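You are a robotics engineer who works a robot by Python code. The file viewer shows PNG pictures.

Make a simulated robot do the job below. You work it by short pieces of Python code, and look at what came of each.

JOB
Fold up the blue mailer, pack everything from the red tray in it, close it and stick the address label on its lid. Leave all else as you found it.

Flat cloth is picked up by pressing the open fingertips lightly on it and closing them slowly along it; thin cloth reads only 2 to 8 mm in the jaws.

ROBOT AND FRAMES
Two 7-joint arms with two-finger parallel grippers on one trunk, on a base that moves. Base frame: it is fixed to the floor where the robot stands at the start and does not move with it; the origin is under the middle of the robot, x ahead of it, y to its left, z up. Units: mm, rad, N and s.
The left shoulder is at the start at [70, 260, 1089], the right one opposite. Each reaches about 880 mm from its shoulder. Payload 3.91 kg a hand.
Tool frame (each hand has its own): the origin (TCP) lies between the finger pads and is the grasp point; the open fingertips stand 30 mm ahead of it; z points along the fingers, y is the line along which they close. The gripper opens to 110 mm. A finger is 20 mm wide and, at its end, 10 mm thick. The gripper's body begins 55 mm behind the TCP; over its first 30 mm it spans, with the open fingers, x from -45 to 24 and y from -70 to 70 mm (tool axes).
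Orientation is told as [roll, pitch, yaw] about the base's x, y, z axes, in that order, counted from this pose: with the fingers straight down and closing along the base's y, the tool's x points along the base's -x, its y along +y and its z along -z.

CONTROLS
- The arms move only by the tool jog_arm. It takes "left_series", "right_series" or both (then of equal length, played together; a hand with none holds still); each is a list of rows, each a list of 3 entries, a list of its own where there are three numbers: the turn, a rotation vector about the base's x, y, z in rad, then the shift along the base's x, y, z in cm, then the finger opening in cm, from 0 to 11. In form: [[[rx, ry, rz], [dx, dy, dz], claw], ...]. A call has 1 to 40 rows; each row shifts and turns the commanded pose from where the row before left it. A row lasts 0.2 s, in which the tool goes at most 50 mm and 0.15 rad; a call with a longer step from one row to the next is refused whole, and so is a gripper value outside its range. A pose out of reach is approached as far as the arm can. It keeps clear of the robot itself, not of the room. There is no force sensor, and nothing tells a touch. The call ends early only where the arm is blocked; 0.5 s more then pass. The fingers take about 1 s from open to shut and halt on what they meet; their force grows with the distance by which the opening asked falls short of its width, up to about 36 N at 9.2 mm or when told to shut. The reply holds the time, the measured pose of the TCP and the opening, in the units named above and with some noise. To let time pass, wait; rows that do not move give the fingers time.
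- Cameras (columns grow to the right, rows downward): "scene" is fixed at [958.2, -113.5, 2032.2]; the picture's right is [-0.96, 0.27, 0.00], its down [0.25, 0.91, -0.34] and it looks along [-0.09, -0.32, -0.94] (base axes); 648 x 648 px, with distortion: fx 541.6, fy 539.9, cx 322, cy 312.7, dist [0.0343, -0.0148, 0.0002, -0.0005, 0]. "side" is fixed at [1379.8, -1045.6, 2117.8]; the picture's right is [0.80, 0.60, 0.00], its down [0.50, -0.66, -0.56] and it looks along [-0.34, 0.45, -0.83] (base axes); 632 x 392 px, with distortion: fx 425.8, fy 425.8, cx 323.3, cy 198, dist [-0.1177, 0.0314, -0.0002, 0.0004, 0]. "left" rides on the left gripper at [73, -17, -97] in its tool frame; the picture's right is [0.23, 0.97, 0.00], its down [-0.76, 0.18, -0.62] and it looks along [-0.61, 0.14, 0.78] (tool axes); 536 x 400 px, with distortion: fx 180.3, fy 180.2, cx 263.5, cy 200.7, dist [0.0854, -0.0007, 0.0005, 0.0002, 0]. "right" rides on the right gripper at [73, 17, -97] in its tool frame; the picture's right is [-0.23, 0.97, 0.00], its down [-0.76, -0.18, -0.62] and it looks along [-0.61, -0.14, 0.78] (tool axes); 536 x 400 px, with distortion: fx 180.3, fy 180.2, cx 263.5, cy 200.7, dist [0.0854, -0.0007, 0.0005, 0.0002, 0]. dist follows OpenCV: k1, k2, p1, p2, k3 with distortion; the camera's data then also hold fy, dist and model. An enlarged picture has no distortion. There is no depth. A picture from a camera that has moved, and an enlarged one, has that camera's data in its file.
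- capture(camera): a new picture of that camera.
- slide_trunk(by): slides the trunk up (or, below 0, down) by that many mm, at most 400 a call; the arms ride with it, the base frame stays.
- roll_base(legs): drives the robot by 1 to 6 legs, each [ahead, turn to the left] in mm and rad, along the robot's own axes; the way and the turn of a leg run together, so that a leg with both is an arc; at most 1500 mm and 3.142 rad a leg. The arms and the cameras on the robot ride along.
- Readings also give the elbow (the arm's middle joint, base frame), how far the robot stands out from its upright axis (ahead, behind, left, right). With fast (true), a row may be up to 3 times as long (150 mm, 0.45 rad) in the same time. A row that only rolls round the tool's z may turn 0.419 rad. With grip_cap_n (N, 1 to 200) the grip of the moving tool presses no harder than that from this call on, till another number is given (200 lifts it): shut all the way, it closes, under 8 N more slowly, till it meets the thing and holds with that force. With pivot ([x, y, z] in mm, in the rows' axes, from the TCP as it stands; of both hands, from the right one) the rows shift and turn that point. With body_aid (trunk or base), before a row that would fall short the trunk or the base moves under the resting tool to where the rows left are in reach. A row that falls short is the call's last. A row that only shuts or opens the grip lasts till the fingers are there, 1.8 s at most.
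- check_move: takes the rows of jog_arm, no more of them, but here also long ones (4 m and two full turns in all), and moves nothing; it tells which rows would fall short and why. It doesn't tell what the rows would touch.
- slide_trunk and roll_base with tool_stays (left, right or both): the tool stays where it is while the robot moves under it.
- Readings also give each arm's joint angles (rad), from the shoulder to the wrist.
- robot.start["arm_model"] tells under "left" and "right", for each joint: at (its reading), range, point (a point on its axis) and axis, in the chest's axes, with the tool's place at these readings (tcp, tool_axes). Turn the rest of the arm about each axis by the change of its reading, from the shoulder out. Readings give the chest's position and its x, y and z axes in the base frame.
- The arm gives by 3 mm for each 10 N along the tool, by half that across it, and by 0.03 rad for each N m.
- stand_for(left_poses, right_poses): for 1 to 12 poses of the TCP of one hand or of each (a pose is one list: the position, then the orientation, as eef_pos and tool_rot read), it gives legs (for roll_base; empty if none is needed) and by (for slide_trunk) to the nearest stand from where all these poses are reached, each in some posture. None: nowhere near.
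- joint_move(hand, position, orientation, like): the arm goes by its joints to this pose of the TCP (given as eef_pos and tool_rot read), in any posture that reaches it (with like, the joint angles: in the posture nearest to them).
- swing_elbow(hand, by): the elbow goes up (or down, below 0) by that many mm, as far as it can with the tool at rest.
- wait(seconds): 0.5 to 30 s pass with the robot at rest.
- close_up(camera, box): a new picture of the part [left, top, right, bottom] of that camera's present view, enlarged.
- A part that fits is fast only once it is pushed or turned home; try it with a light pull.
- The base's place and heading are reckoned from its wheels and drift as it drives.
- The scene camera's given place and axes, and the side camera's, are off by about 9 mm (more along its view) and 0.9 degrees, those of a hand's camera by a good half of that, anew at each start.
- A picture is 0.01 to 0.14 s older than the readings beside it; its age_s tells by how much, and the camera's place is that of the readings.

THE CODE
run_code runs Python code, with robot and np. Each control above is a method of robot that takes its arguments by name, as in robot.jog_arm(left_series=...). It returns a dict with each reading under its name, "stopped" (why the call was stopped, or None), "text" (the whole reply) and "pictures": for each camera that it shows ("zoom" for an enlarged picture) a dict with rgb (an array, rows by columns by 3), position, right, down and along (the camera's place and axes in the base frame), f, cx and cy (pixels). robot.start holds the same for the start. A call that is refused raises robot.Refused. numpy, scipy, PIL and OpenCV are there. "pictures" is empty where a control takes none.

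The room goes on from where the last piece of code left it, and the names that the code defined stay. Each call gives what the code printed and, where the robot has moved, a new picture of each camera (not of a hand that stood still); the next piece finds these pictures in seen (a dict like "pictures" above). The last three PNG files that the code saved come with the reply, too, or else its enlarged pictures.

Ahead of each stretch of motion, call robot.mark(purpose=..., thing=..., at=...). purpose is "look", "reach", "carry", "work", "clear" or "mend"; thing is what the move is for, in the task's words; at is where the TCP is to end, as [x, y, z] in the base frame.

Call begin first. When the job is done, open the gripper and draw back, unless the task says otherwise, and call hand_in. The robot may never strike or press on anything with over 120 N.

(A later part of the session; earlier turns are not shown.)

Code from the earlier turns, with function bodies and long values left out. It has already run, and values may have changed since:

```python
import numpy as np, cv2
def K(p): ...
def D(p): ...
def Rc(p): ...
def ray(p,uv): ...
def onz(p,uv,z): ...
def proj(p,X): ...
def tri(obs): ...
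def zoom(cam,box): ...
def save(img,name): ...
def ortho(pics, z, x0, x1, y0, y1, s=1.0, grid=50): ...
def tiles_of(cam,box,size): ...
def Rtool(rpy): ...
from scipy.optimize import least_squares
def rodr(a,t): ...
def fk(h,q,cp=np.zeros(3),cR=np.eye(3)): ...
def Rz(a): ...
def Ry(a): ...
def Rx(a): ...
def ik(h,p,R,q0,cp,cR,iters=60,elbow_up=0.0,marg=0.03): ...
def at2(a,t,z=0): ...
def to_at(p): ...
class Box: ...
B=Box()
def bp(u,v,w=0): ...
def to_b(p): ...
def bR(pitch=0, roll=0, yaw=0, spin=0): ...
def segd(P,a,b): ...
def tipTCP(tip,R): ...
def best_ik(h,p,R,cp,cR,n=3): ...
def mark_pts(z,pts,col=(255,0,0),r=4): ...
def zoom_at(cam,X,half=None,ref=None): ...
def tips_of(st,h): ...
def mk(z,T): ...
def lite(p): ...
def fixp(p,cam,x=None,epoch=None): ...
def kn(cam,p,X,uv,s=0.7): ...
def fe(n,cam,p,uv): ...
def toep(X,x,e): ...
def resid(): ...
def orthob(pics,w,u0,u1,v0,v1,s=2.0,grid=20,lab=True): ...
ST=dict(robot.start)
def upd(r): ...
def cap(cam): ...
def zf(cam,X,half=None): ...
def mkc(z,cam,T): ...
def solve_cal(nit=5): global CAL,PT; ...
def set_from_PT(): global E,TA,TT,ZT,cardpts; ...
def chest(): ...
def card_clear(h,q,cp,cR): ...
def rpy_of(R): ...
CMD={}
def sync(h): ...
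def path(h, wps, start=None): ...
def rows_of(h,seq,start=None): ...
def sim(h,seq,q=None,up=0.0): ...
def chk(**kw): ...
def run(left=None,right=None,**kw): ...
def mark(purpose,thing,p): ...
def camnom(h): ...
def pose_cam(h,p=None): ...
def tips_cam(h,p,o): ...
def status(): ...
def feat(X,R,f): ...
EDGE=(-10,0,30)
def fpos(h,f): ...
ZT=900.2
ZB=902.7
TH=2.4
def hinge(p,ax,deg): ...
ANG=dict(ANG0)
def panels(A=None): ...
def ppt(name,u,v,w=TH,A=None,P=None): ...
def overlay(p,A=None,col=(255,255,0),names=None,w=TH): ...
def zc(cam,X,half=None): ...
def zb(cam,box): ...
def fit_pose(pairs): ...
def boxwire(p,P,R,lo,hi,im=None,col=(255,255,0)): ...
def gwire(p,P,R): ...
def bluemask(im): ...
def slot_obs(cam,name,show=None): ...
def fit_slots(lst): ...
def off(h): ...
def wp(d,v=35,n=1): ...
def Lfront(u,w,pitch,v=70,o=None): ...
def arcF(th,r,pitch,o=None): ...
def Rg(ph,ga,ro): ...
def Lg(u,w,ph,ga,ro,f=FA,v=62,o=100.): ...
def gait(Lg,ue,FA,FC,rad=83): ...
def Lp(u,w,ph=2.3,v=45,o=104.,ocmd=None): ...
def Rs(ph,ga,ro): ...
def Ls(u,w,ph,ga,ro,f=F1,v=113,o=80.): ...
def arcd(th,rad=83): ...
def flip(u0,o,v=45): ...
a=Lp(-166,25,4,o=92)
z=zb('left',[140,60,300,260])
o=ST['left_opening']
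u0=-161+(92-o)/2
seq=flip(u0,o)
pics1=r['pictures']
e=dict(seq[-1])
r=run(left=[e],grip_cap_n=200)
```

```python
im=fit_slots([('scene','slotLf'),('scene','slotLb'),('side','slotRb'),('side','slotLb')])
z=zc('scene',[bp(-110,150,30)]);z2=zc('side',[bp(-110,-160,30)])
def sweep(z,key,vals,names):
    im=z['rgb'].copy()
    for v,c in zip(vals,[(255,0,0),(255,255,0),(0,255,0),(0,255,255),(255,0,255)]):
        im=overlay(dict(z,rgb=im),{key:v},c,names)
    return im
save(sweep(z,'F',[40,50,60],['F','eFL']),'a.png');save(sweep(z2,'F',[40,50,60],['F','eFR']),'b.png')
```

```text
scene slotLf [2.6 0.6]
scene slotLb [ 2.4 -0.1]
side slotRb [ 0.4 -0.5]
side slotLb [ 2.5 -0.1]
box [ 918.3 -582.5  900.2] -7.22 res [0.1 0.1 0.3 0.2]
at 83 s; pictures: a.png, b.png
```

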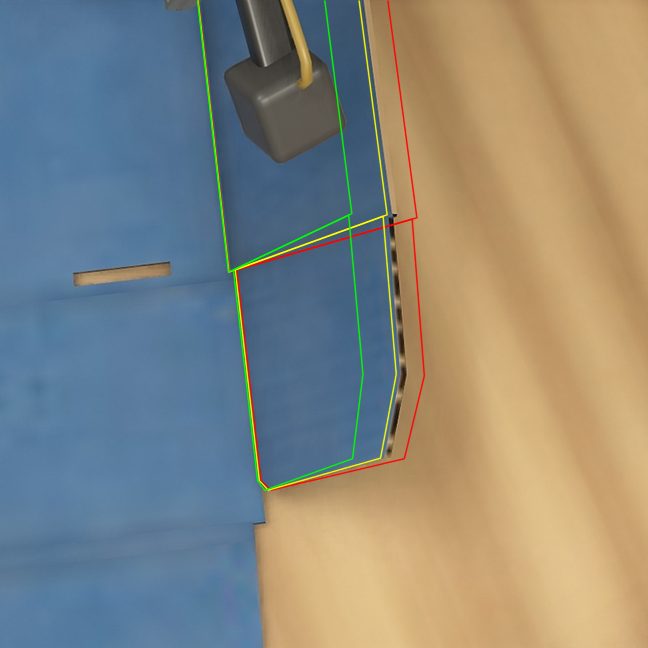

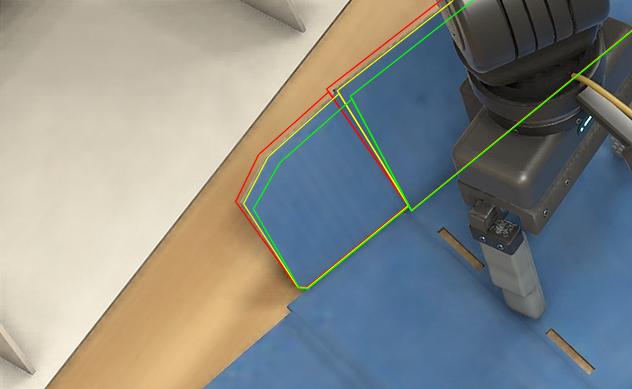

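```python
ANG['F']=48.5
def T(u,v,w,R,o,f=(0,0,30)): return dict(p=feat(bp(u,v,w),R,f),R=R,o=float(o))
RV=bR(spin=-90,pitch=0)
seq=path('left',[wp(T(-115,68,85,bR(spin=-90,pitch=6),46),35),wp(T(-123,70,56,bR(spin=-90,pitch=4),46),18),wp(T(-100,70,46,RV,30),14),wp(T(-83,70,42,RV,12),10),wp(T(-81.5,70,42,RV,0),10,1)])
chk(left=seq)
mark('reach','blue mailer front wall',seq[-1]['p'])
r=run(left=seq+[seq[-1]]*2);status()
ANG['F']=90
z=zc('side',[bp(-81,0,40)],70);save(overlay(z,names=['F','eFL','eFR','base']),'a.png')
```

```text
left 10 rows; sim (np.float64(0.1), 66, array([ 1.61, -0.28, -2.29,  0.43, -1.25,  0.67,  0.53])) | every row is in reach
left tip(box) [-81.2  70.4  44.6] meas-cmd [0.3 0.4 2.6] [-0.001 -0.001 -0.001] open 2.5 q [ 1.63 -0.26 -2.3   0.5  -1.22  0.66  0.58] card 73
right tip(box) [ -6.6 -65.8   4.2] meas-cmd [-0.6 -1.3  8.7] [ 0.002 -0.009 -0.005] open 99.8 q [ 1.59 -0.1  -2.22  0.68 -1.04  0.39 -0.62] card 37
t 85.6 chest [270.3, -524.8, 1270.0]
at 86 s; pictures: scene, left, side, a.png
```

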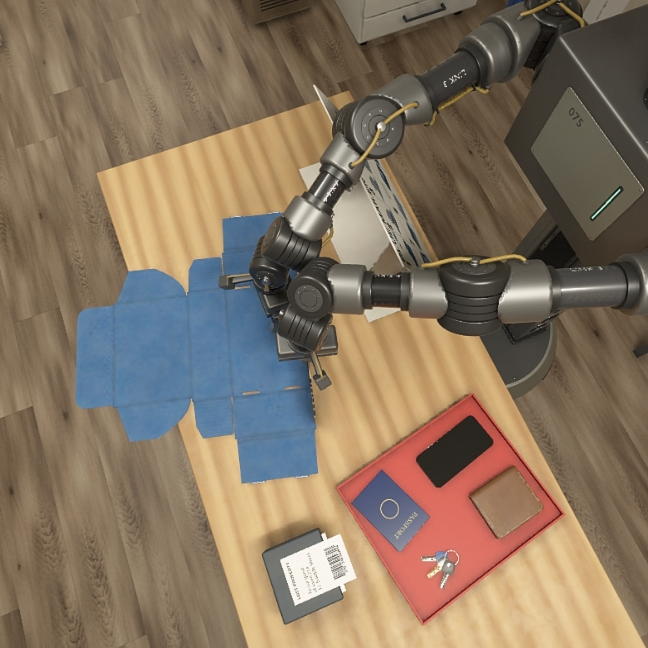

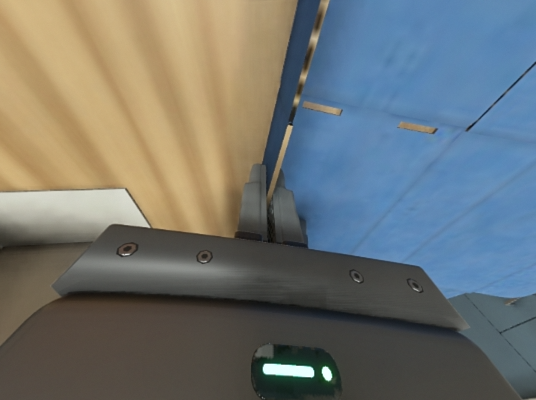

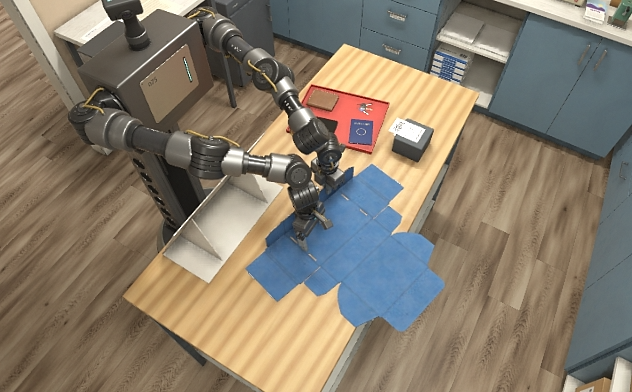

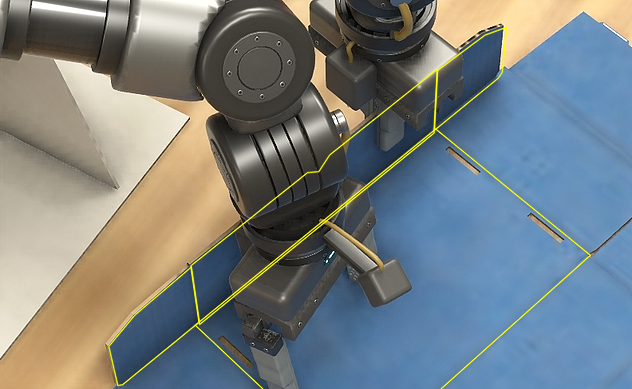

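```python
c0,th0=B.c.copy(),B.th;c1,th1=at2(860,-585,ZT),np.radians(8.2)
def rel(h): return to_b(CMD[h]['p']),Rz(-B.th)@CMD[h]['R']
def carry(relp,c,th,dz=0,o=0.): return dict(p=c+Rz(th)@relp[0]+[0,0,dz],R=Rz(th)@relp[1],o=o)
rl=rel('left');N=11
sL=[dict(CMD['left']),carry(rl,c0,th0,1.5)]
for i in range(1,N+1):
    s=i/N;s=s*s*(3-2*s);sL.append(carry(rl,c0+(c1-c0)*s,th0+(th1-th0)*s,2))
pR0=CMD['right']['p'].copy()
B.c,B.th=c1,th1
RH=bR(pitch=15,spin=180);X=bp(32,-62,0);X[2]=ZB
sR=path('right',[(pR0+[0,0,22],None,None,12),(feat(X+[0,0,12],RH,EDGE),RH,90,3,N),(feat(X+[0,0,-4],RH,EDGE),RH,90,6)])
chk(left=sL,right=sR)
mark('carry','blue mailer',sL[-1]['p'])
r=run(left=sL,right=sR);status()
im=fit_slots([('scene','slotLf'),('scene','slotLb'),('side','slotRb'),('side','slotLb'),('left','slotLb'),('left','slotLf'),('right','slotRb')])
```

```text
left 13 rows; sim (np.float64(0.0), 68, array([ 1.62, -0.02, -1.82,  1.11, -1.37,  0.16,  1.13])) | every row is in reach
right 16 rows; sim (np.float64(0.0), 36, array([ 1.6 , -0.02, -2.15,  0.88, -0.98,  0.17, -0.54])) | every row is in reach
left tip(box) [-80.4  72.1  43.9] meas-cmd [ 0.5  2.  -0.1] [ 0.008 -0.008 -0.002] open 2.5 q [ 1.71 -0.04 -1.99  1.2  -1.23  0.27  1.24] card 67
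right tip(box) [ 42.1 -62.5   6.5] meas-cmd [ 0.4 -0.5  5.4] [ 0.003 -0.004 -0.002] open 89.9 q [ 1.62 -0.   -2.14  0.92 -0.99  0.14 -0.53] card 44
t 89.6 chest [271.8, -522.4, 1268.4]
scene slotLf [0.4 1.6]
scene slotLb [0.3 1.8]
side slotRb None
side slotLb [0.4 1.6]
left slotLb [0.9 1.3]
left slotLf [1.7 1.5]
right slotRb None
box [ 860.7 -583.4  900.2] 8.19 res [0.4 0.5 0.4 0.3 0.9]
at 90 s; pictures: scene, right, left, side, 407_zoom.png, 409_zoom.png, 411_zoom.png
```

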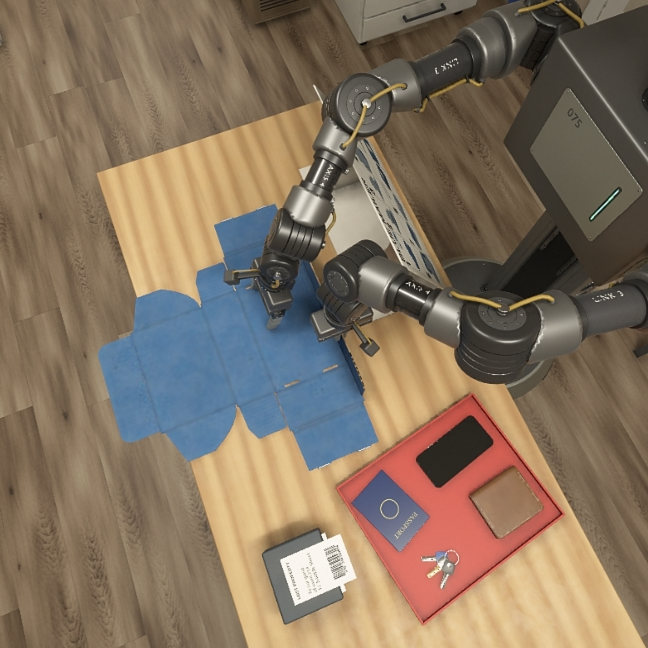

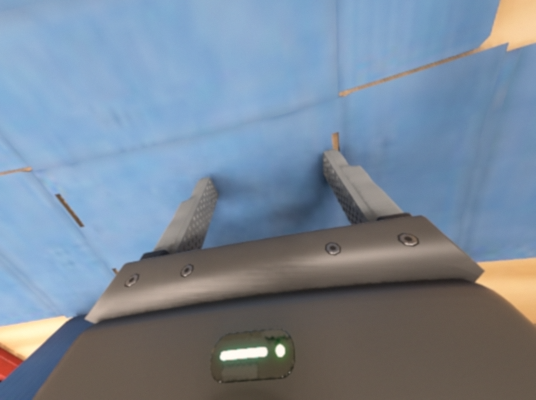

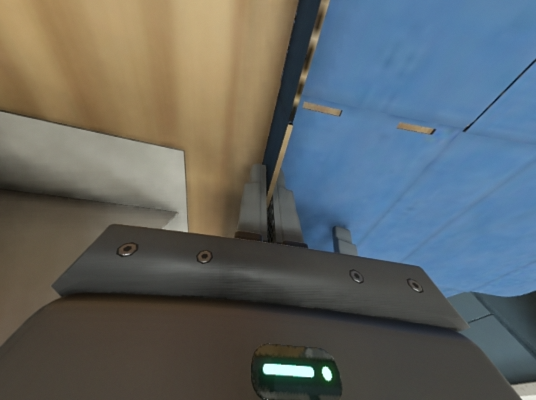

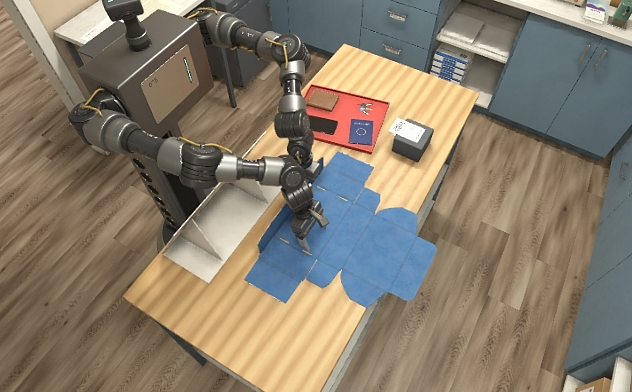

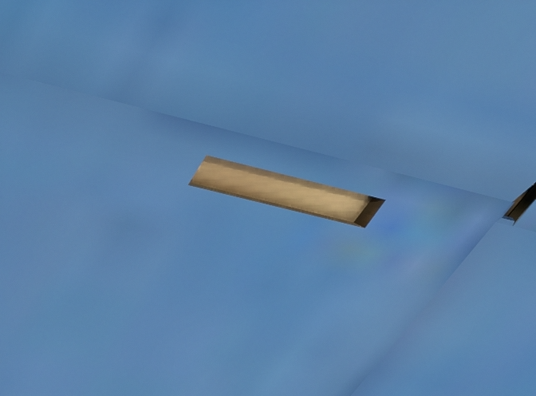

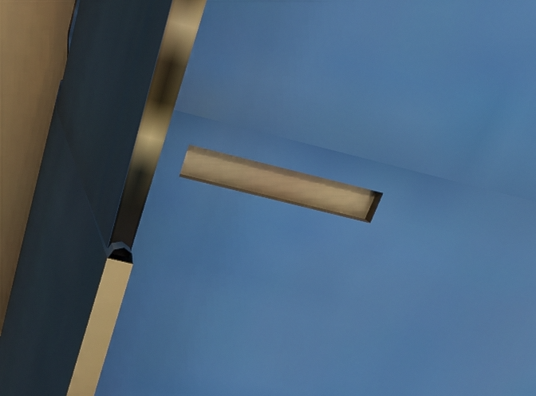

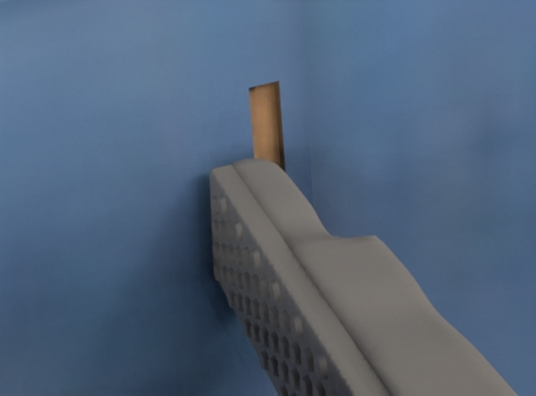

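```python
def padF(th,r=58,o=44,ph=8,v=80):
    t=np.radians(th);return T(-81-r*np.cos(t)-1.2*np.sin(t),v,1.2+r*np.sin(t)-1.2*np.cos(t),bR(spin=-90,pitch=ph),o,(0,-o/2,30))
a=T(-80,72,44,RV,24)
seq=[a,padF(85,52,44,3,76),padF(98,56),padF(112),padF(125),padF(135),padF(140),padF(140)]
chk(left=seq)
mark('work','blue mailer front wall',seq[-1]['p'])
r=run(left=seq);status()
z=zc('side',[bp(-50,170,40)]);save(sweep(z,'F',[130,140,150],['F','eFL']),'a.png')
z=zc('scene',[bp(-50,160,40)]);save(sweep(z,'F',[130,140,150],['F','eFL']),'b.png')
seq=[padF(125),padF(105),padF(88),padF(75)]
r=run(left=seq)
z=zc('scene',[bp(-80,160,40)]);save(sweep(z,'F',[80,90,100],['F','eFL']),'c.png')
```

```text
left 8 rows; sim (np.float64(0.0), 69, array([ 1.69, -0.08, -2.06,  0.99, -1.14,  0.24,  1.11])) | every row is in reach
Traceback (most recent call last):
  File "code65", line 8, in <module>
    r=run(left=seq);status()
  File "code27", line 52, in run
    r=upd(robot.jog_arm(**{h+'_series':rows_of(h,s[i:i+40]) for h,s in seqs.items()},**kw))
          ~~~~~~~~~~~~~^^^^^^^^^^^^^^^^^^^^^^^^^^^^^^^^^^^^^^^^^^^^^^^^^^^^^^^^^^^^^^^^^^^
Refused: row 1 steps farther than a row can; nothing moved
at 90 s; pictures: scene, side
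```

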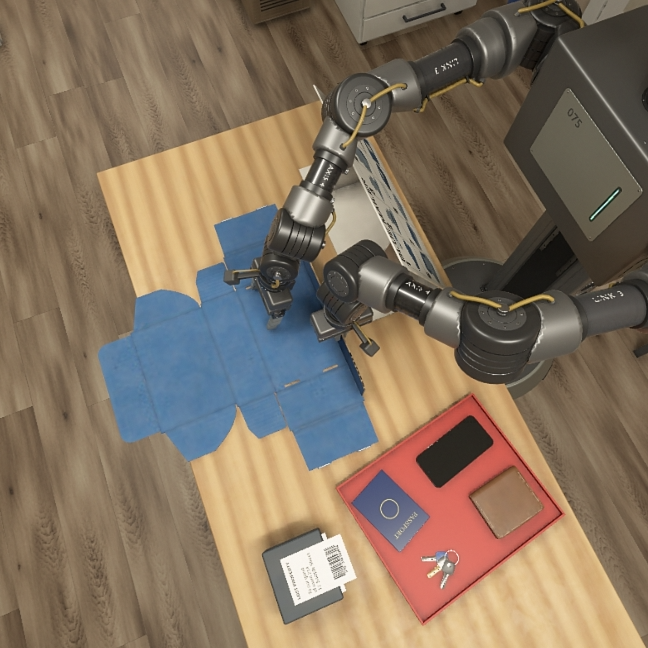

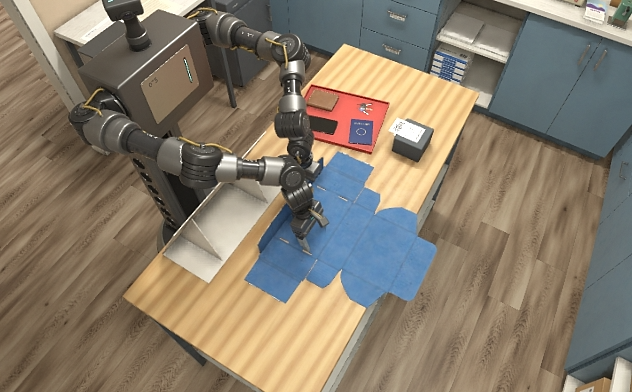

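```python
a=dict(CMD['left'],o=30.)
seq=[a,padF(80,48,44,3,75),padF(96,55),padF(112),padF(125),padF(135),padF(140),padF(140)]
r=run(left=seq);status()
z=zc('side',[bp(-50,170,40)]);save(sweep(z,'F',[130,140,150],['F','eFL']),'a.png')
z=zc('scene',[bp(-50,160,40)]);save(sweep(z,'F',[130,140,150],['F','eFL']),'b.png')
seq=[padF(125),padF(105),padF(88),padF(75)]
r=run(left=seq)
z=zc('scene',[bp(-80,160,40)]);save(sweep(z,'F',[80,90,100],['F','eFL']),'c.png')
```

```text
left tip(box) [-16.   82.2  45.2] meas-cmd [-0.6  2.2  2.8] [-0.004  0.005 -0.003] open 44.1 q [ 1.69 -0.07 -2.05  0.99 -1.15  0.24  1.1 ] card 94
right tip(box) [ 40.5 -62.5   3.7] meas-cmd [-0.8  0.9  2.5] [ 0.001 -0.007 -0.001] open 89.9 q [ 1.62 -0.   -2.14  0.92 -0.99  0.14 -0.52] card 44
t 91.8 chest [271.4, -522.2, 1268.2]
at 93 s; pictures: scene, left, side, a.png, b.png, c.png
```

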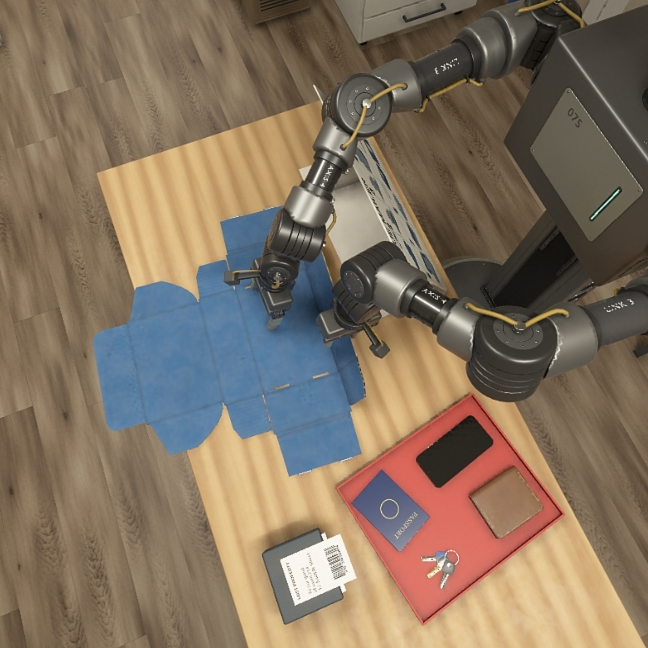

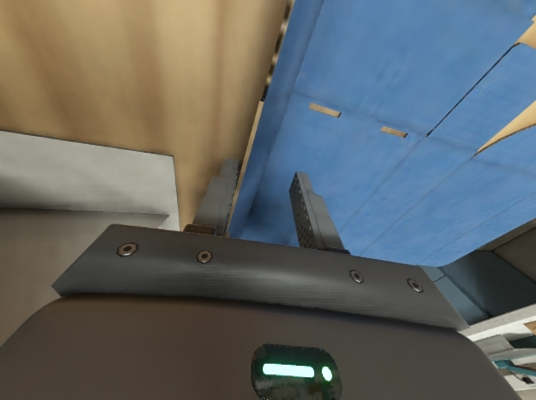

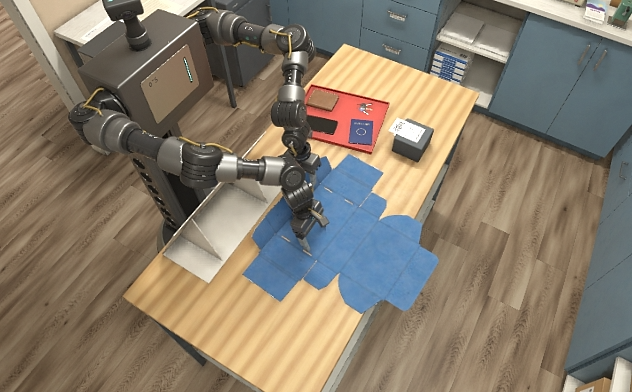

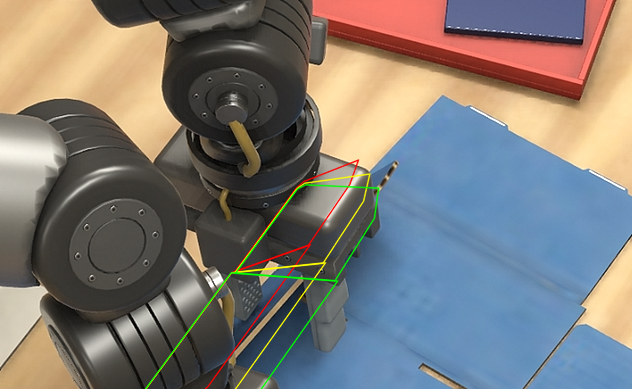

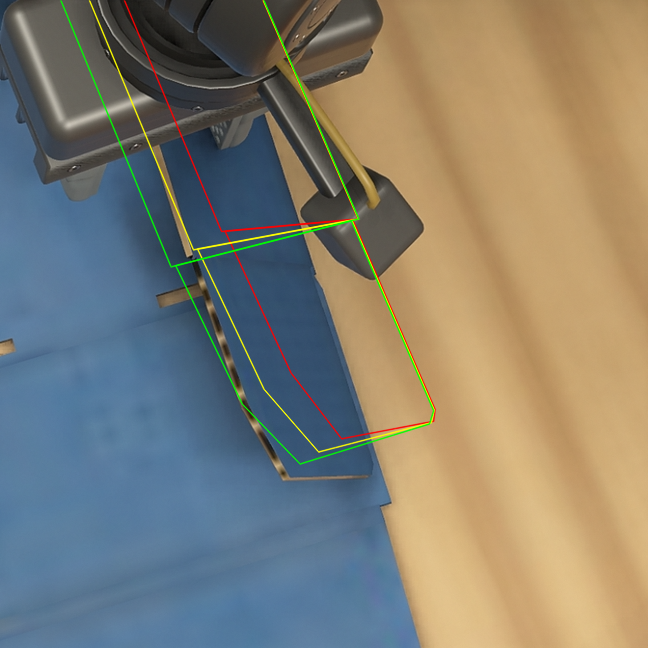

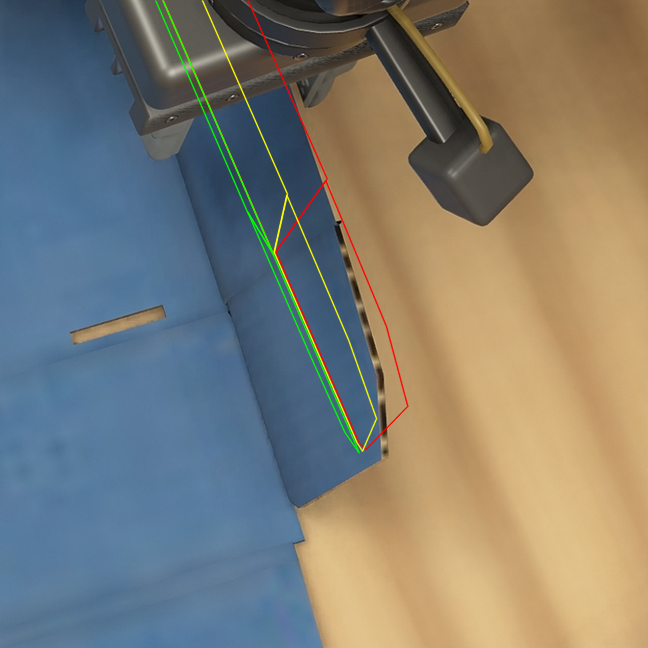

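```python
def fit_model(obs,keys=(),pose=True,verbose=True):
    # obs: (pic,panel,u,v,w,(px,py))
    def setx(x):
        i=0
        if pose: B.c=np.array([x[0],x[1],ZT]);B.th=x[2]/200;i=3
        for k,val in zip(keys,x[i:]): ANG[k]=float(val)
    def res(x):
        setx(x);P=panels();r=[]
        for p,n,u,v,w,px in obs:
            X=ppt(n,u,v,w,P=P);d=(X-p['position'])@p['along'];r.append((proj(p,X)[0]-px)*d/p['f'])
        return np.concatenate(r)
    x0=([B.c[0],B.c[1],B.th*200] if pose else [])+[ANG[k] for k in keys]
    s=least_squares(res,x0);setx(s.x)
    if verbose: print('box',to_at(B.c).round(1),round(np.degrees(B.th),2),{k:round(ANG[k],1) for k in keys},'res',np.linalg.norm(s.fun.reshape(-1,2),axis=1).round(1))
zrest=z
fit_model([(z,'base',-43.2,119,TH,(118,325)),(z,'oL',-82.6,208.5,TH,(305,541)),(z,'F',-164,122.5,TH/2,(338,222)),(z,'eFL',-146,199.5,TH/2,(385,458))],['F'])
im=fit_slots([('scene','slotLf'),('scene','slotLb'),('side','slotLb'),('left','slotLb'),('left','slotLf'),('right','slotRb')])
fit_model([(z,'F',-164,122.5,TH/2,(338,222)),(z,'eFL',-146,199.5,TH/2,(385,458))],['F'],False)
print('pad at max: u',to_b(c1+Rz(th1)@np.array([-38,82,42])))
status();save(overlay(z),'a.png')
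```

```text
box [ 874.1 -579.8  900.2] 3.06 {'F': 63.7} res [0.4 1.1 0.2 0.5]
scene slotLf [ 0.1 -0.6]
scene slotLb [-0.1 -0.9]
side slotLb [ 0.  -0.9]
left slotLb [ 0.3 -0.5]
left slotLf [0.6 0.1]
right slotRb None
box [ 873.4 -580.2  900.2] 2.68 res [0.4 0.3 0.2 0.3 0.6]
box [ 873.4 -580.2  900.2] 2.68 {'F': 63.4} res [0.6 0.9]
pad at max: u [-58.607  71.906  42.   ]
left tip(box) [-96.1  69.9  60.4] meas-cmd [-1.1  1.9  0.4] [-0.     0.    -0.001] open 43.6 q [ 1.74  0.04 -1.96  1.38 -1.2   0.1   1.34] card 52
right tip(box) [ 34.5 -63.9   5.1] meas-cmd [-0.1 -0.1  4. ] [ 0.001 -0.005 -0.003] open 89.9 q [ 1.62 -0.   -2.14  0.92 -0.99  0.14 -0.52] card 44
t 93.4 chest [272.9, -523.1, 1268.6]
at 93 s; pictures: a.png
```

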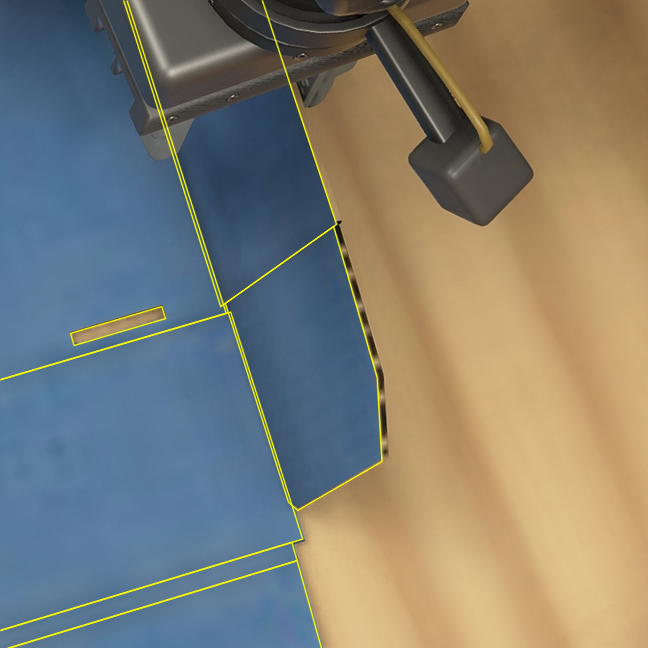

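```python
sR=path('right',[(CMD['right']['p']-[0,0,5],None,None,3)])
seq=[padF(75,62,v=72),padF(78,66,v=74),padF(92,69,v=76),padF(106,70,v=76),padF(120,70,v=76),padF(133,70,v=76),padF(145,70,v=76),padF(155,70,v=76),padF(160,70,v=76),padF(160,70,v=76)]
chk(left=seq)
mark('work','blue mailer front wall',seq[-1]['p'])
r=run(left=seq,right=sR);status()
im=fit_slots([('scene','slotLb'),('side','slotLb'),('left','slotLb'),('right','slotRb')])
z=zc('scene',[bp(-50,160,40)]);save(sweep(z,'F',[150,160,170],['F','eFL']),'a.png')
z=zc('side',[bp(-50,170,40)]);save(sweep(z,'F',[150,160,170],['F','eFL']),'b.png')
seq=[padF(t,70,v=76) for t in (148,130,112,95,80,66)]
r=run(left=seq)
z=zc('scene',[bp(-80,160,40)]);save(sweep(z,'F',[70,80,90,100],['F','eFL']),'c.png')
```

```text
left 10 rows; sim (np.float64(0.0), 71, array([ 1.62, -0.22, -2.24,  0.59, -1.08,  0.47,  0.86])) | every row is in reach
left tip(box) [ 2.6 77.9 38.9] meas-cmd [-3.3  1.7  9.6] [-0.001  0.011  0.001] open 44.5 q [ 1.63 -0.23 -2.23  0.57 -1.11  0.5   0.83] card 76
right tip(box) [ 35.1 -62.4   5.5] meas-cmd [0.1 1.3 9.3] [ 0.001 -0.014 -0.001] open 89.9 q [ 1.61 -0.01 -2.14  0.91 -0.98  0.14 -0.53] card 43
t 95.9 chest [269.5, -523.4, 1269.5]
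scene slotLb [-0.2 -0.1]
side slotLb [-0.  -0.2]
left slotLb [ 0.6 -0.9]
right slotRb None
box [ 868.2 -577.9  900.2] 0.0 res [0.4 0.3 0.7]
at 99 s; pictures: scene, left, side, a.png, b.png, c.png
```

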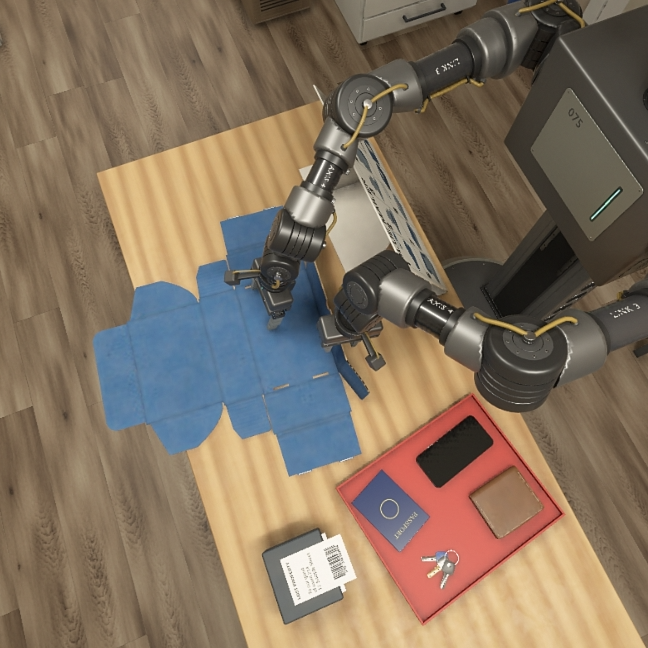

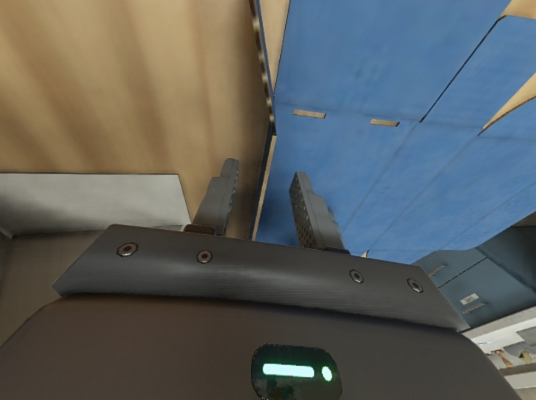

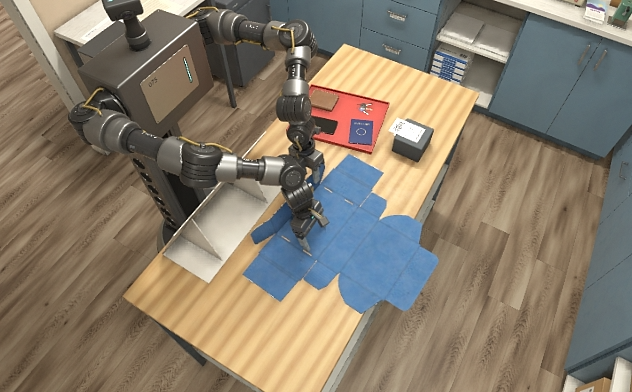

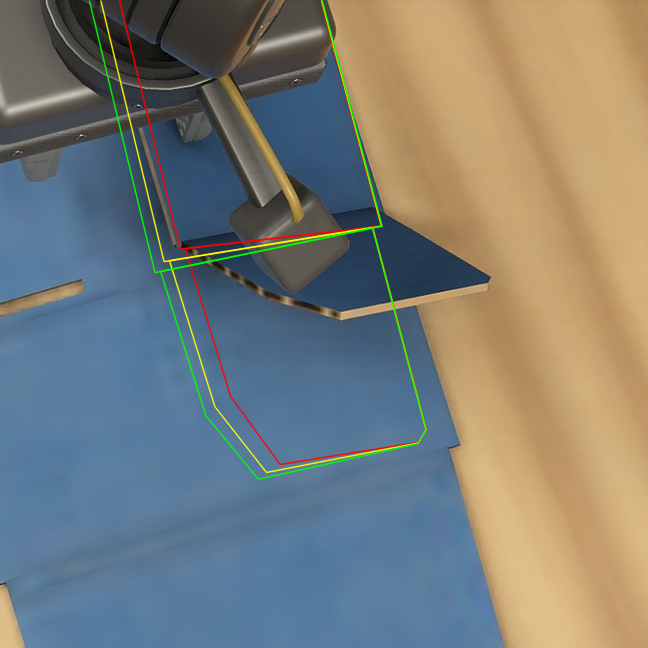

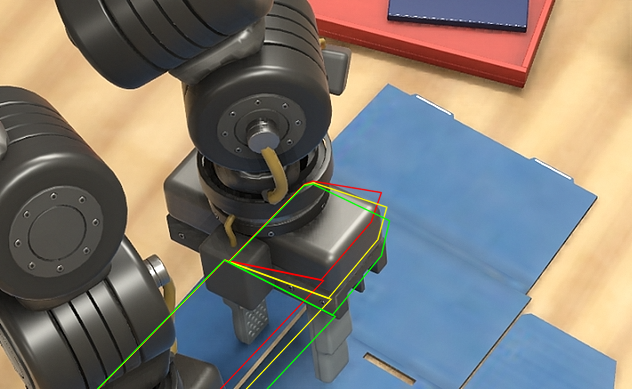

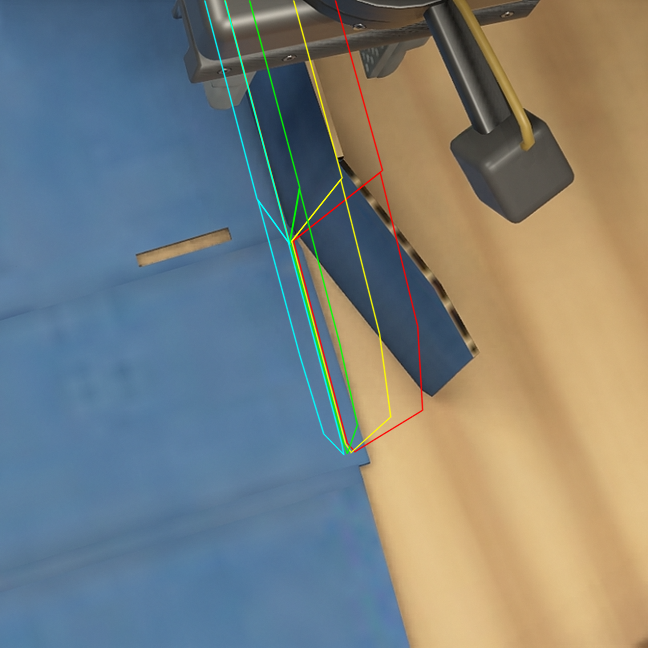

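```python
_fit_pose=fit_pose
def fit_pose(pairs):
    a=np.array([p[0] for p in pairs],float)
    if np.ptp(a,axis=0).max()<50:
        d=np.mean([p[1][:2]-bp(*p[0])[:2] for p in pairs],0);B.c[:2]+=d;print('shift only',d.round(1));return
    _fit_pose(pairs)
B.c=at2(873.4,-580.2,ZT);B.th=np.radians(2.68)
im=fit_slots([('scene','slotLf'),('scene','slotLb'),('side','slotLb'),('left','slotLb'),('left','slotLf')])
ANG.update(F=81,eFL=-25)
fit_model([(z,'F',-164,122.5,TH/2,(341,158)),(z,'eFL',-146,199.5,TH/2,(476,353)),(z,'eFL',-86,198,TH,(431,396))],['F','eFL'],False)
ANG['eFR']=ANG['eFL']
z2=zc('side',[bp(-90,-150,40)]);save(np.hstack([z2['rgb'],overlay(z2,names=['F','eFR','oR'])]),'a.png')
status()
```

```text
scene slotLf [ 0.1 -0.3]
scene slotLb [-0.1 -0.1]
side slotLb [ 0.  -0.2]
left slotLb [-0.4  0.6]
left slotLf [0.4 0.8]
box [ 873.2 -580.   900.2] 2.58 res [0.6 0.2 0.3 0.6 0.7]
box [ 873.2 -580.   900.2] 2.58 {'F': 80.3, 'eFL': -23.2} res [0.8 1.2 0.7]
left tip(box) [-91.8  84.6  67.9] meas-cmd [-1.5  3.1  0.2] [-0.     0.    -0.004] open 43.9 q [ 1.76  0.09 -1.96  1.4  -1.18  0.12  1.16] card 64
right tip(box) [ 33.2 -64.4   5.4] meas-cmd [-1.8 -0.6  9.3] [ 0.001 -0.006 -0.001] open 89.9 q [ 1.61 -0.01 -2.14  0.91 -0.99  0.15 -0.53] card 42
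t 99.3 chest [272.3, -523.2, 1267.0]
at 99 s; pictures: a.png
```

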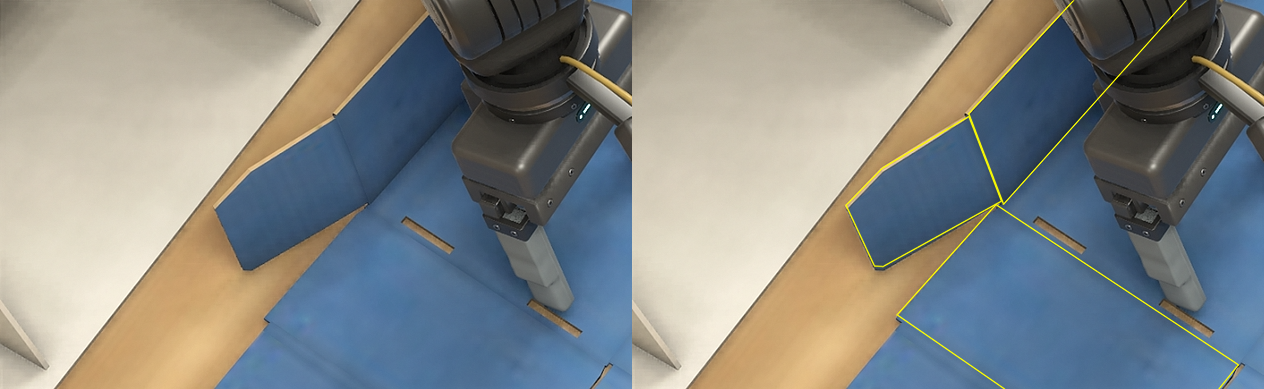

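```python
def wallpt(h,v,n,F=None): return ppt('F',-81-h,v,TH/2+n,{'F':ANG['F'] if F is None else F})
def earpose(al,s=1,o=None,h=38,rad=57,F=84,spin=-90,ph=None):
    a=np.radians(al);pad=rad*np.sin(a)-5;v=s*(122.5+rad*np.cos(a))
    if o is None: o=60. if al<=90 else pad+4
    R=bR(spin=spin,pitch=90-F if ph is None else ph)
    return dict(p=wallpt(h,v,pad-o/2,F)-R[:,2]*30,R=R,o=float(o))
up=dict(CMD['left']);up['p']=up['p']+Rz(B.th)@np.array([-6,8,30]);up['o']=60.
seq=path('left',[wp(up,35),wp(earpose(-48,h=92,F=80),42),wp(earpose(-48,F=80),30)])
n0=len(seq)
seq+=[earpose(a) for a in (-28,-6,16,38,60,80,100,118,134,146)]+[earpose(155.5,o=20.3,F=82)]*3
chk(left=seq)
mark('work','blue mailer front left ear',seq[-1]['p'])
r=run(left=seq);status()
z=zb('left',[130,20,400,260]);save(overlay(z,{'F':82,'eFL':164},names=['F','eFL']),'a.png')
seq=[earpose(a) for a in (140,120,98,76,60)]
r=run(left=seq)
z=zc('scene',[bp(-50,130,40)]);save(sweep(z,'eFL',[70,80,90],['F','eFL']),'b.png')
```

```text
left 19 rows; sim (np.float64(0.0), 55, array([ 1.69,  0.03, -1.96,  1.27, -1.18,  0.1 ,  1.16])) | every row is in reach
left tip(box) [-80.4  73.6  40.2] meas-cmd [-2.8  2.7  0.2] [ 0.003 -0.007  0.001] open 20.7 q [ 1.7   0.03 -1.97  1.29 -1.17  0.1   1.17] card 62
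right tip(box) [ 33.4 -64.7   5.4] meas-cmd [-1.6 -0.8  9.2] [ 0.001 -0.006 -0.001] open 89.9 q [ 1.62 -0.   -2.14  0.92 -0.99  0.15 -0.53] card 43
t 103.2 chest [271.7, -522.6, 1265.2]
at 105 s; pictures: scene, left, side, a.png, b.png
```

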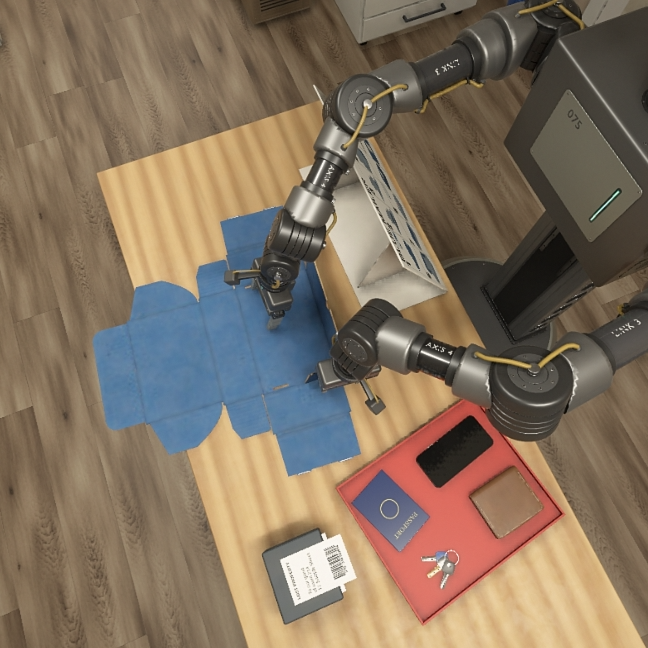

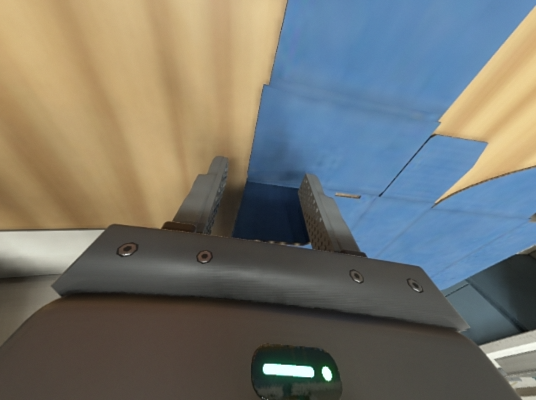

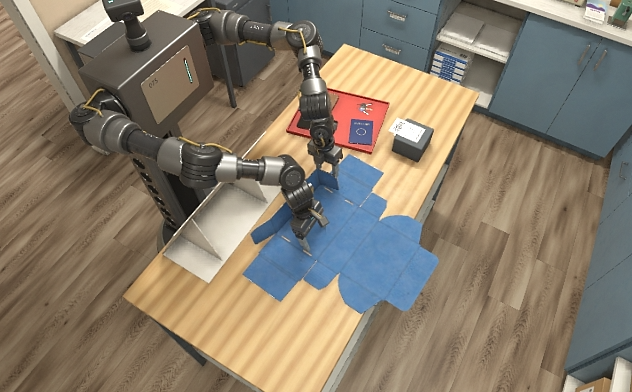

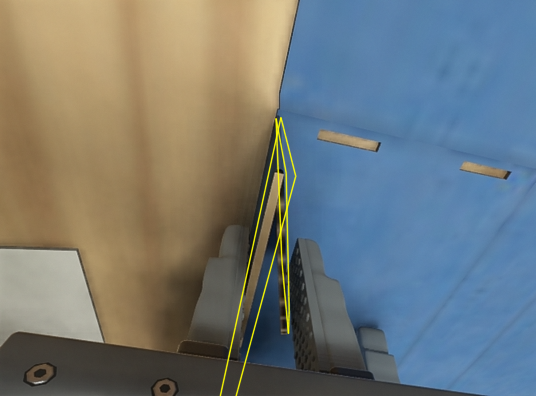

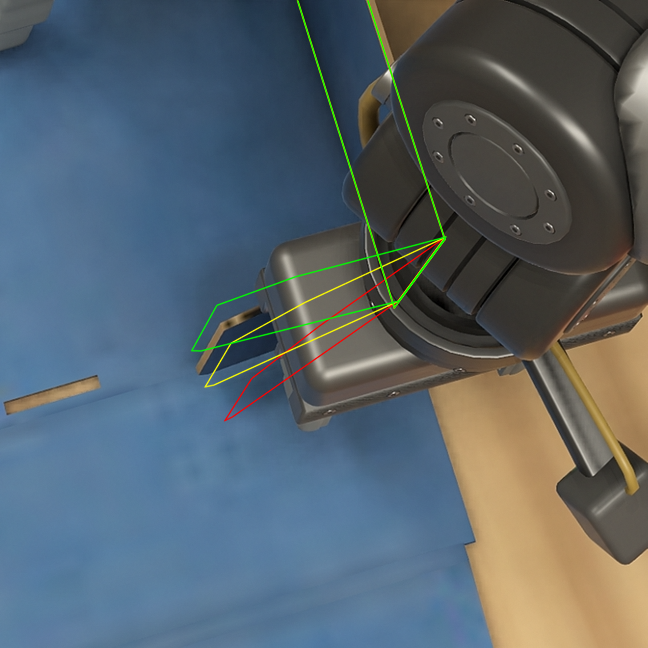

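```python
ANG['eFL']=85
def SP(h,s,u,v,w,ph,ro,o,ocmd=None,yaw=0):
    # outer pad's lowest corner at (u,s*v,w); ro = outward lean of the hand's top
    R=bR(pitch=ph,roll=-s*ro,yaw=yaw,spin=180)
    return dict(p=feat(bp(u,s*v,w),R,(-10 if ph>0 else 0,-s*o/2,30)),R=R,o=float(o if ocmd is None else ocmd))
def earflip(h,s,v0,o,u=104,ph=33):
    out=[]
    for e,ro in [(5,3),(16,3),(31,3),(47,5),(63,10),(78,15),(92,20),(105,24)]:
        t=np.radians(e);out.append(SP(h,s,u,v0-74+74*np.cos(t),1.0+74*np.sin(t),ph,ro,o,o-5))
    return out
def earover(h,s,o,u=104,ph=33,emax=164):
    out=[]
    for e,r_,f in [(118,73,.85),(131,72,.68),(143,71,.5),(153,70,.33),(160,69,.2),(emax,68,.15),(emax,68,.15)]:
        t=np.radians(e);n=np.array([np.sin(t),-np.cos(t)]);P=np.array([122.5,1.2])+r_*np.array([np.cos(t),np.sin(t)])+1.2*n
        q=9*np.array([np.cos(np.radians(25)),-np.sin(np.radians(25))]);P=P-n*min(0,q@n) if e>140 else P
        out.append(SP(h,s,u,P[0],P[1],ph,25,o*f))
    return out
a=T(-20,185,85,bR(spin=-125,pitch=12),80)
seq=path('left',[wp(dict(CMD['left'],p=CMD['left']['p']+Rz(B.th)@np.array([8,22,18])),30),wp(a,40),wp(SP('left',1,95,208,45,33,3,88),40),wp(SP('left',1,104,206,7,33,3,88),20)])
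chk(left=seq+earflip('left',1,196.5,78)+earover('left',1,78))
for nm,s_ in (('flip',earflip('left',1,196.5,78)),('over',earover('left',1,78))): print(nm,[round(np.linalg.norm(a['p']-b['p'])) for a,b in zip(s_,s_[1:])])
```

```text
left 31 rows; sim (np.float64(0.0), 126, array([ 1.55, -0.01, -2.26,  0.76, -0.34,  0.22, -0.4 ])) | every row is in reach
flip [14, 19, 21, 20, 17, 15, 14]
over [15, 15, 14, 10, 5, 0]
at 105 s; pictures: scene, side
```

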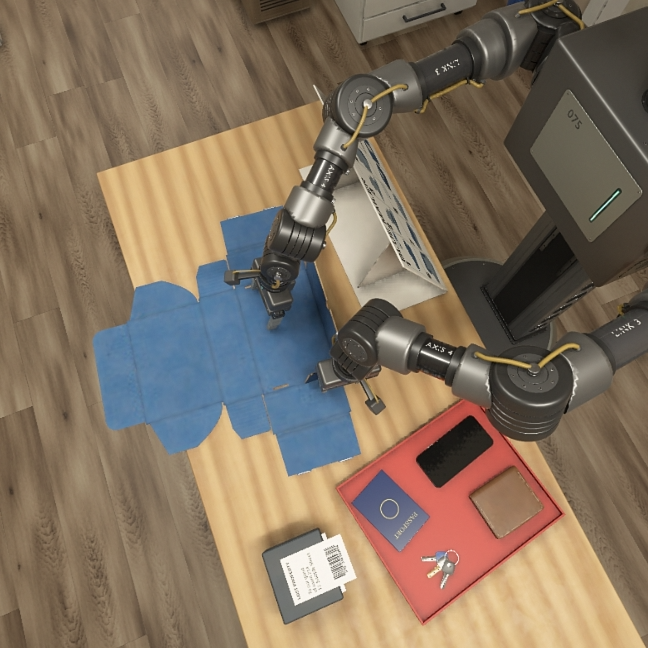

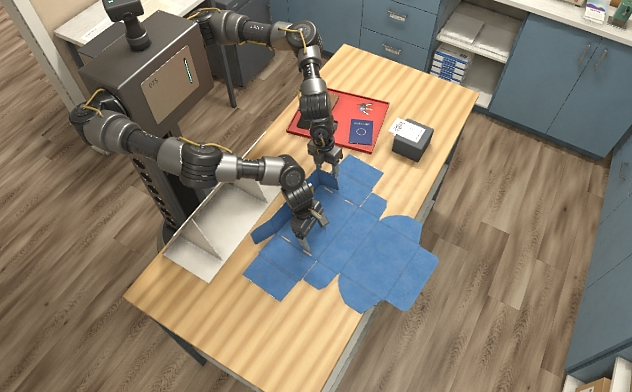

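```python
mark('reach','blue mailer back left ear',seq[-1]['p'])
r=run(left=seq);status();print(to_b(fpos('left',(-10,-44,30))),to_b(fpos('left',(-10,44,30))))
z=zb('left',[120,90,320,240]);save(overlay(z),'a.png')
im=fit_slots([('scene','slotLf'),('scene','slotLb'),('side','slotLb'),('side','slotLf'),('right','slotLb')])
```

```text
left tip(box) [110.3 163.4  14.2] meas-cmd [-2.2  0.9 -0.6] [ 0.001 -0.004  0.002] open 87.9 q [ 1.56  0.03 -2.2   0.74 -0.64  0.06 -0.72] card 146
right tip(box) [ 33.5 -64.6   5.4] meas-cmd [-1.5 -0.8  9.2] [ 0.001 -0.006 -0.002] open 89.9 q [ 1.62 -0.   -2.14  0.91 -0.99  0.15 -0.53] card 44
t 108.3 chest [271.5, -522.2, 1267.6]
[101.912 207.059   6.482] [102.055 119.176  11.001]
scene slotLf None
scene slotLb None
side slotLb [ 0.8 -0.5]
side slotLf [ 0.4 -0.4]
right slotLb [-0.6 -5. ]
box [ 870.1 -581.2  900.2] 1.03 res [2.3 0.2 2.4]
at 108 s; pictures: scene, left, side, a.png
```

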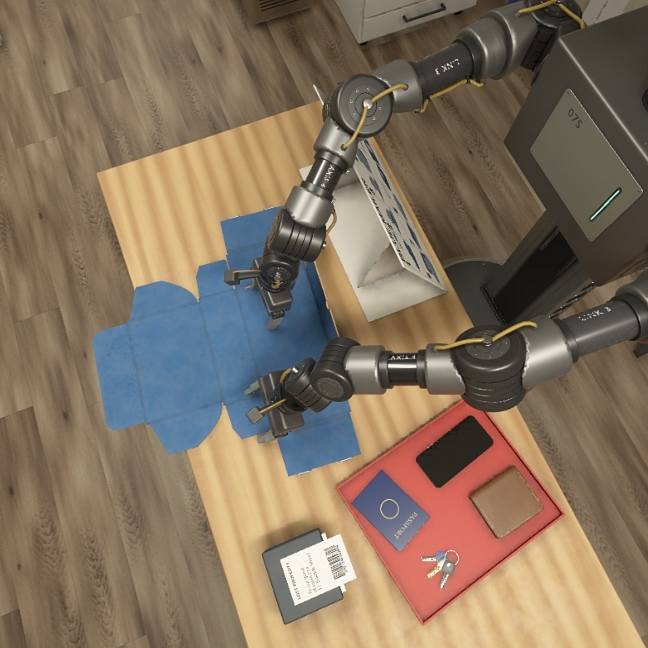

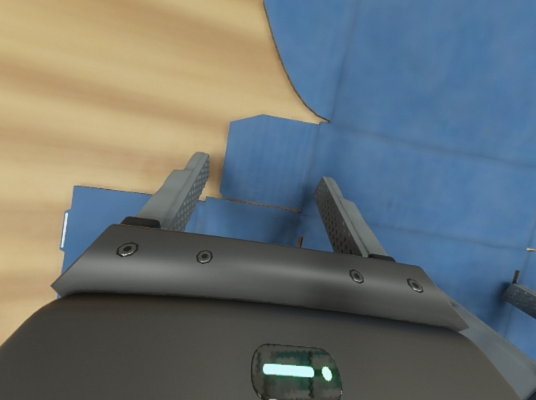

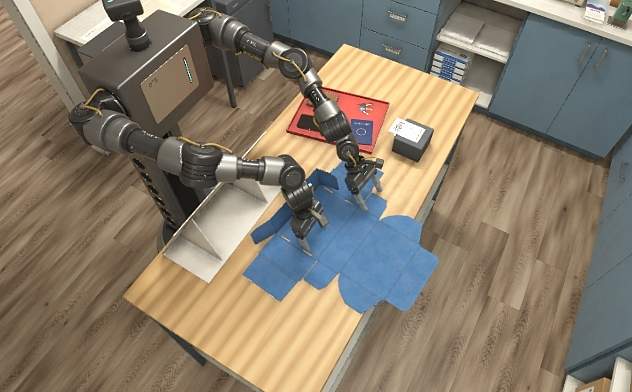

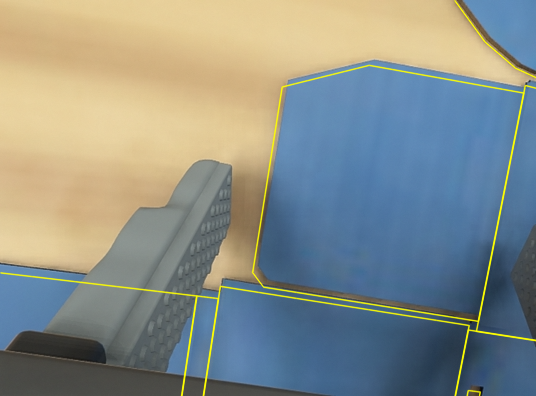

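```python
B.c=at2(873.7,-580.4,ZT);B.th=np.radians(2.55)
print(to_b(onz(z,[(287,88),(256,265)],ZB)))
mark('work','blue mailer back left ear',earover('left',1,78)[-1]['p'])
r=run(left=[SP('left',1,104,204,-2,33,3,88),SP('left',1,104,200.5,-2,33,3,88),SP('left',1,104,198,-1.8,33,3,88)])
r=run(left=[SP('left',1,104,198,-1.8,33,3,88,0)],grip_cap_n=4)
o=ST['left_opening'];v0=198-(88-o)/2;print(o,v0,ST['time'],to_b(ST['left_eef_pos']))
r=run(left=earflip('left',1,v0,o));o2=ST['left_opening'];print(o2,ST['time'])
cs=cap('side');cl=cap('left')
r=run(left=earover('left',1,o2),grip_cap_n=200);status()
save(np.hstack([cl['rgb'][:392],cs['rgb']]),'a.png')
z=zb('left',[120,60,400,270]);save(overlay(z,{'eBL':164},names=['eBL','Bk']),'b.png')
```

```text
[[145.271 198.32    2.5  ]
 [ 90.289 199.098   2.5  ]]
77.1 192.55 114.5 [ 94.924 159.81   32.   ]
71.2 117.5
left tip(box) [110.8  57.7  32.4] meas-cmd [-1.7  2.3  2.7] [ 0.    -0.003  0.003] open 10.6 q [ 1.49  0.03 -1.98  0.72 -0.51  0.14 -0.65] card 131
right tip(box) [ 32.7 -64.2   5.4] meas-cmd [-1.8 -0.8  9.3] [ 0.    -0.006 -0.001] open 89.4 q [ 1.62 -0.   -2.14  0.91 -0.99  0.15 -0.53] card 44
t 119.2 chest [272.8, -524.2, 1266.7]
at 119 s; pictures: scene, left, side, a.png, b.png
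```

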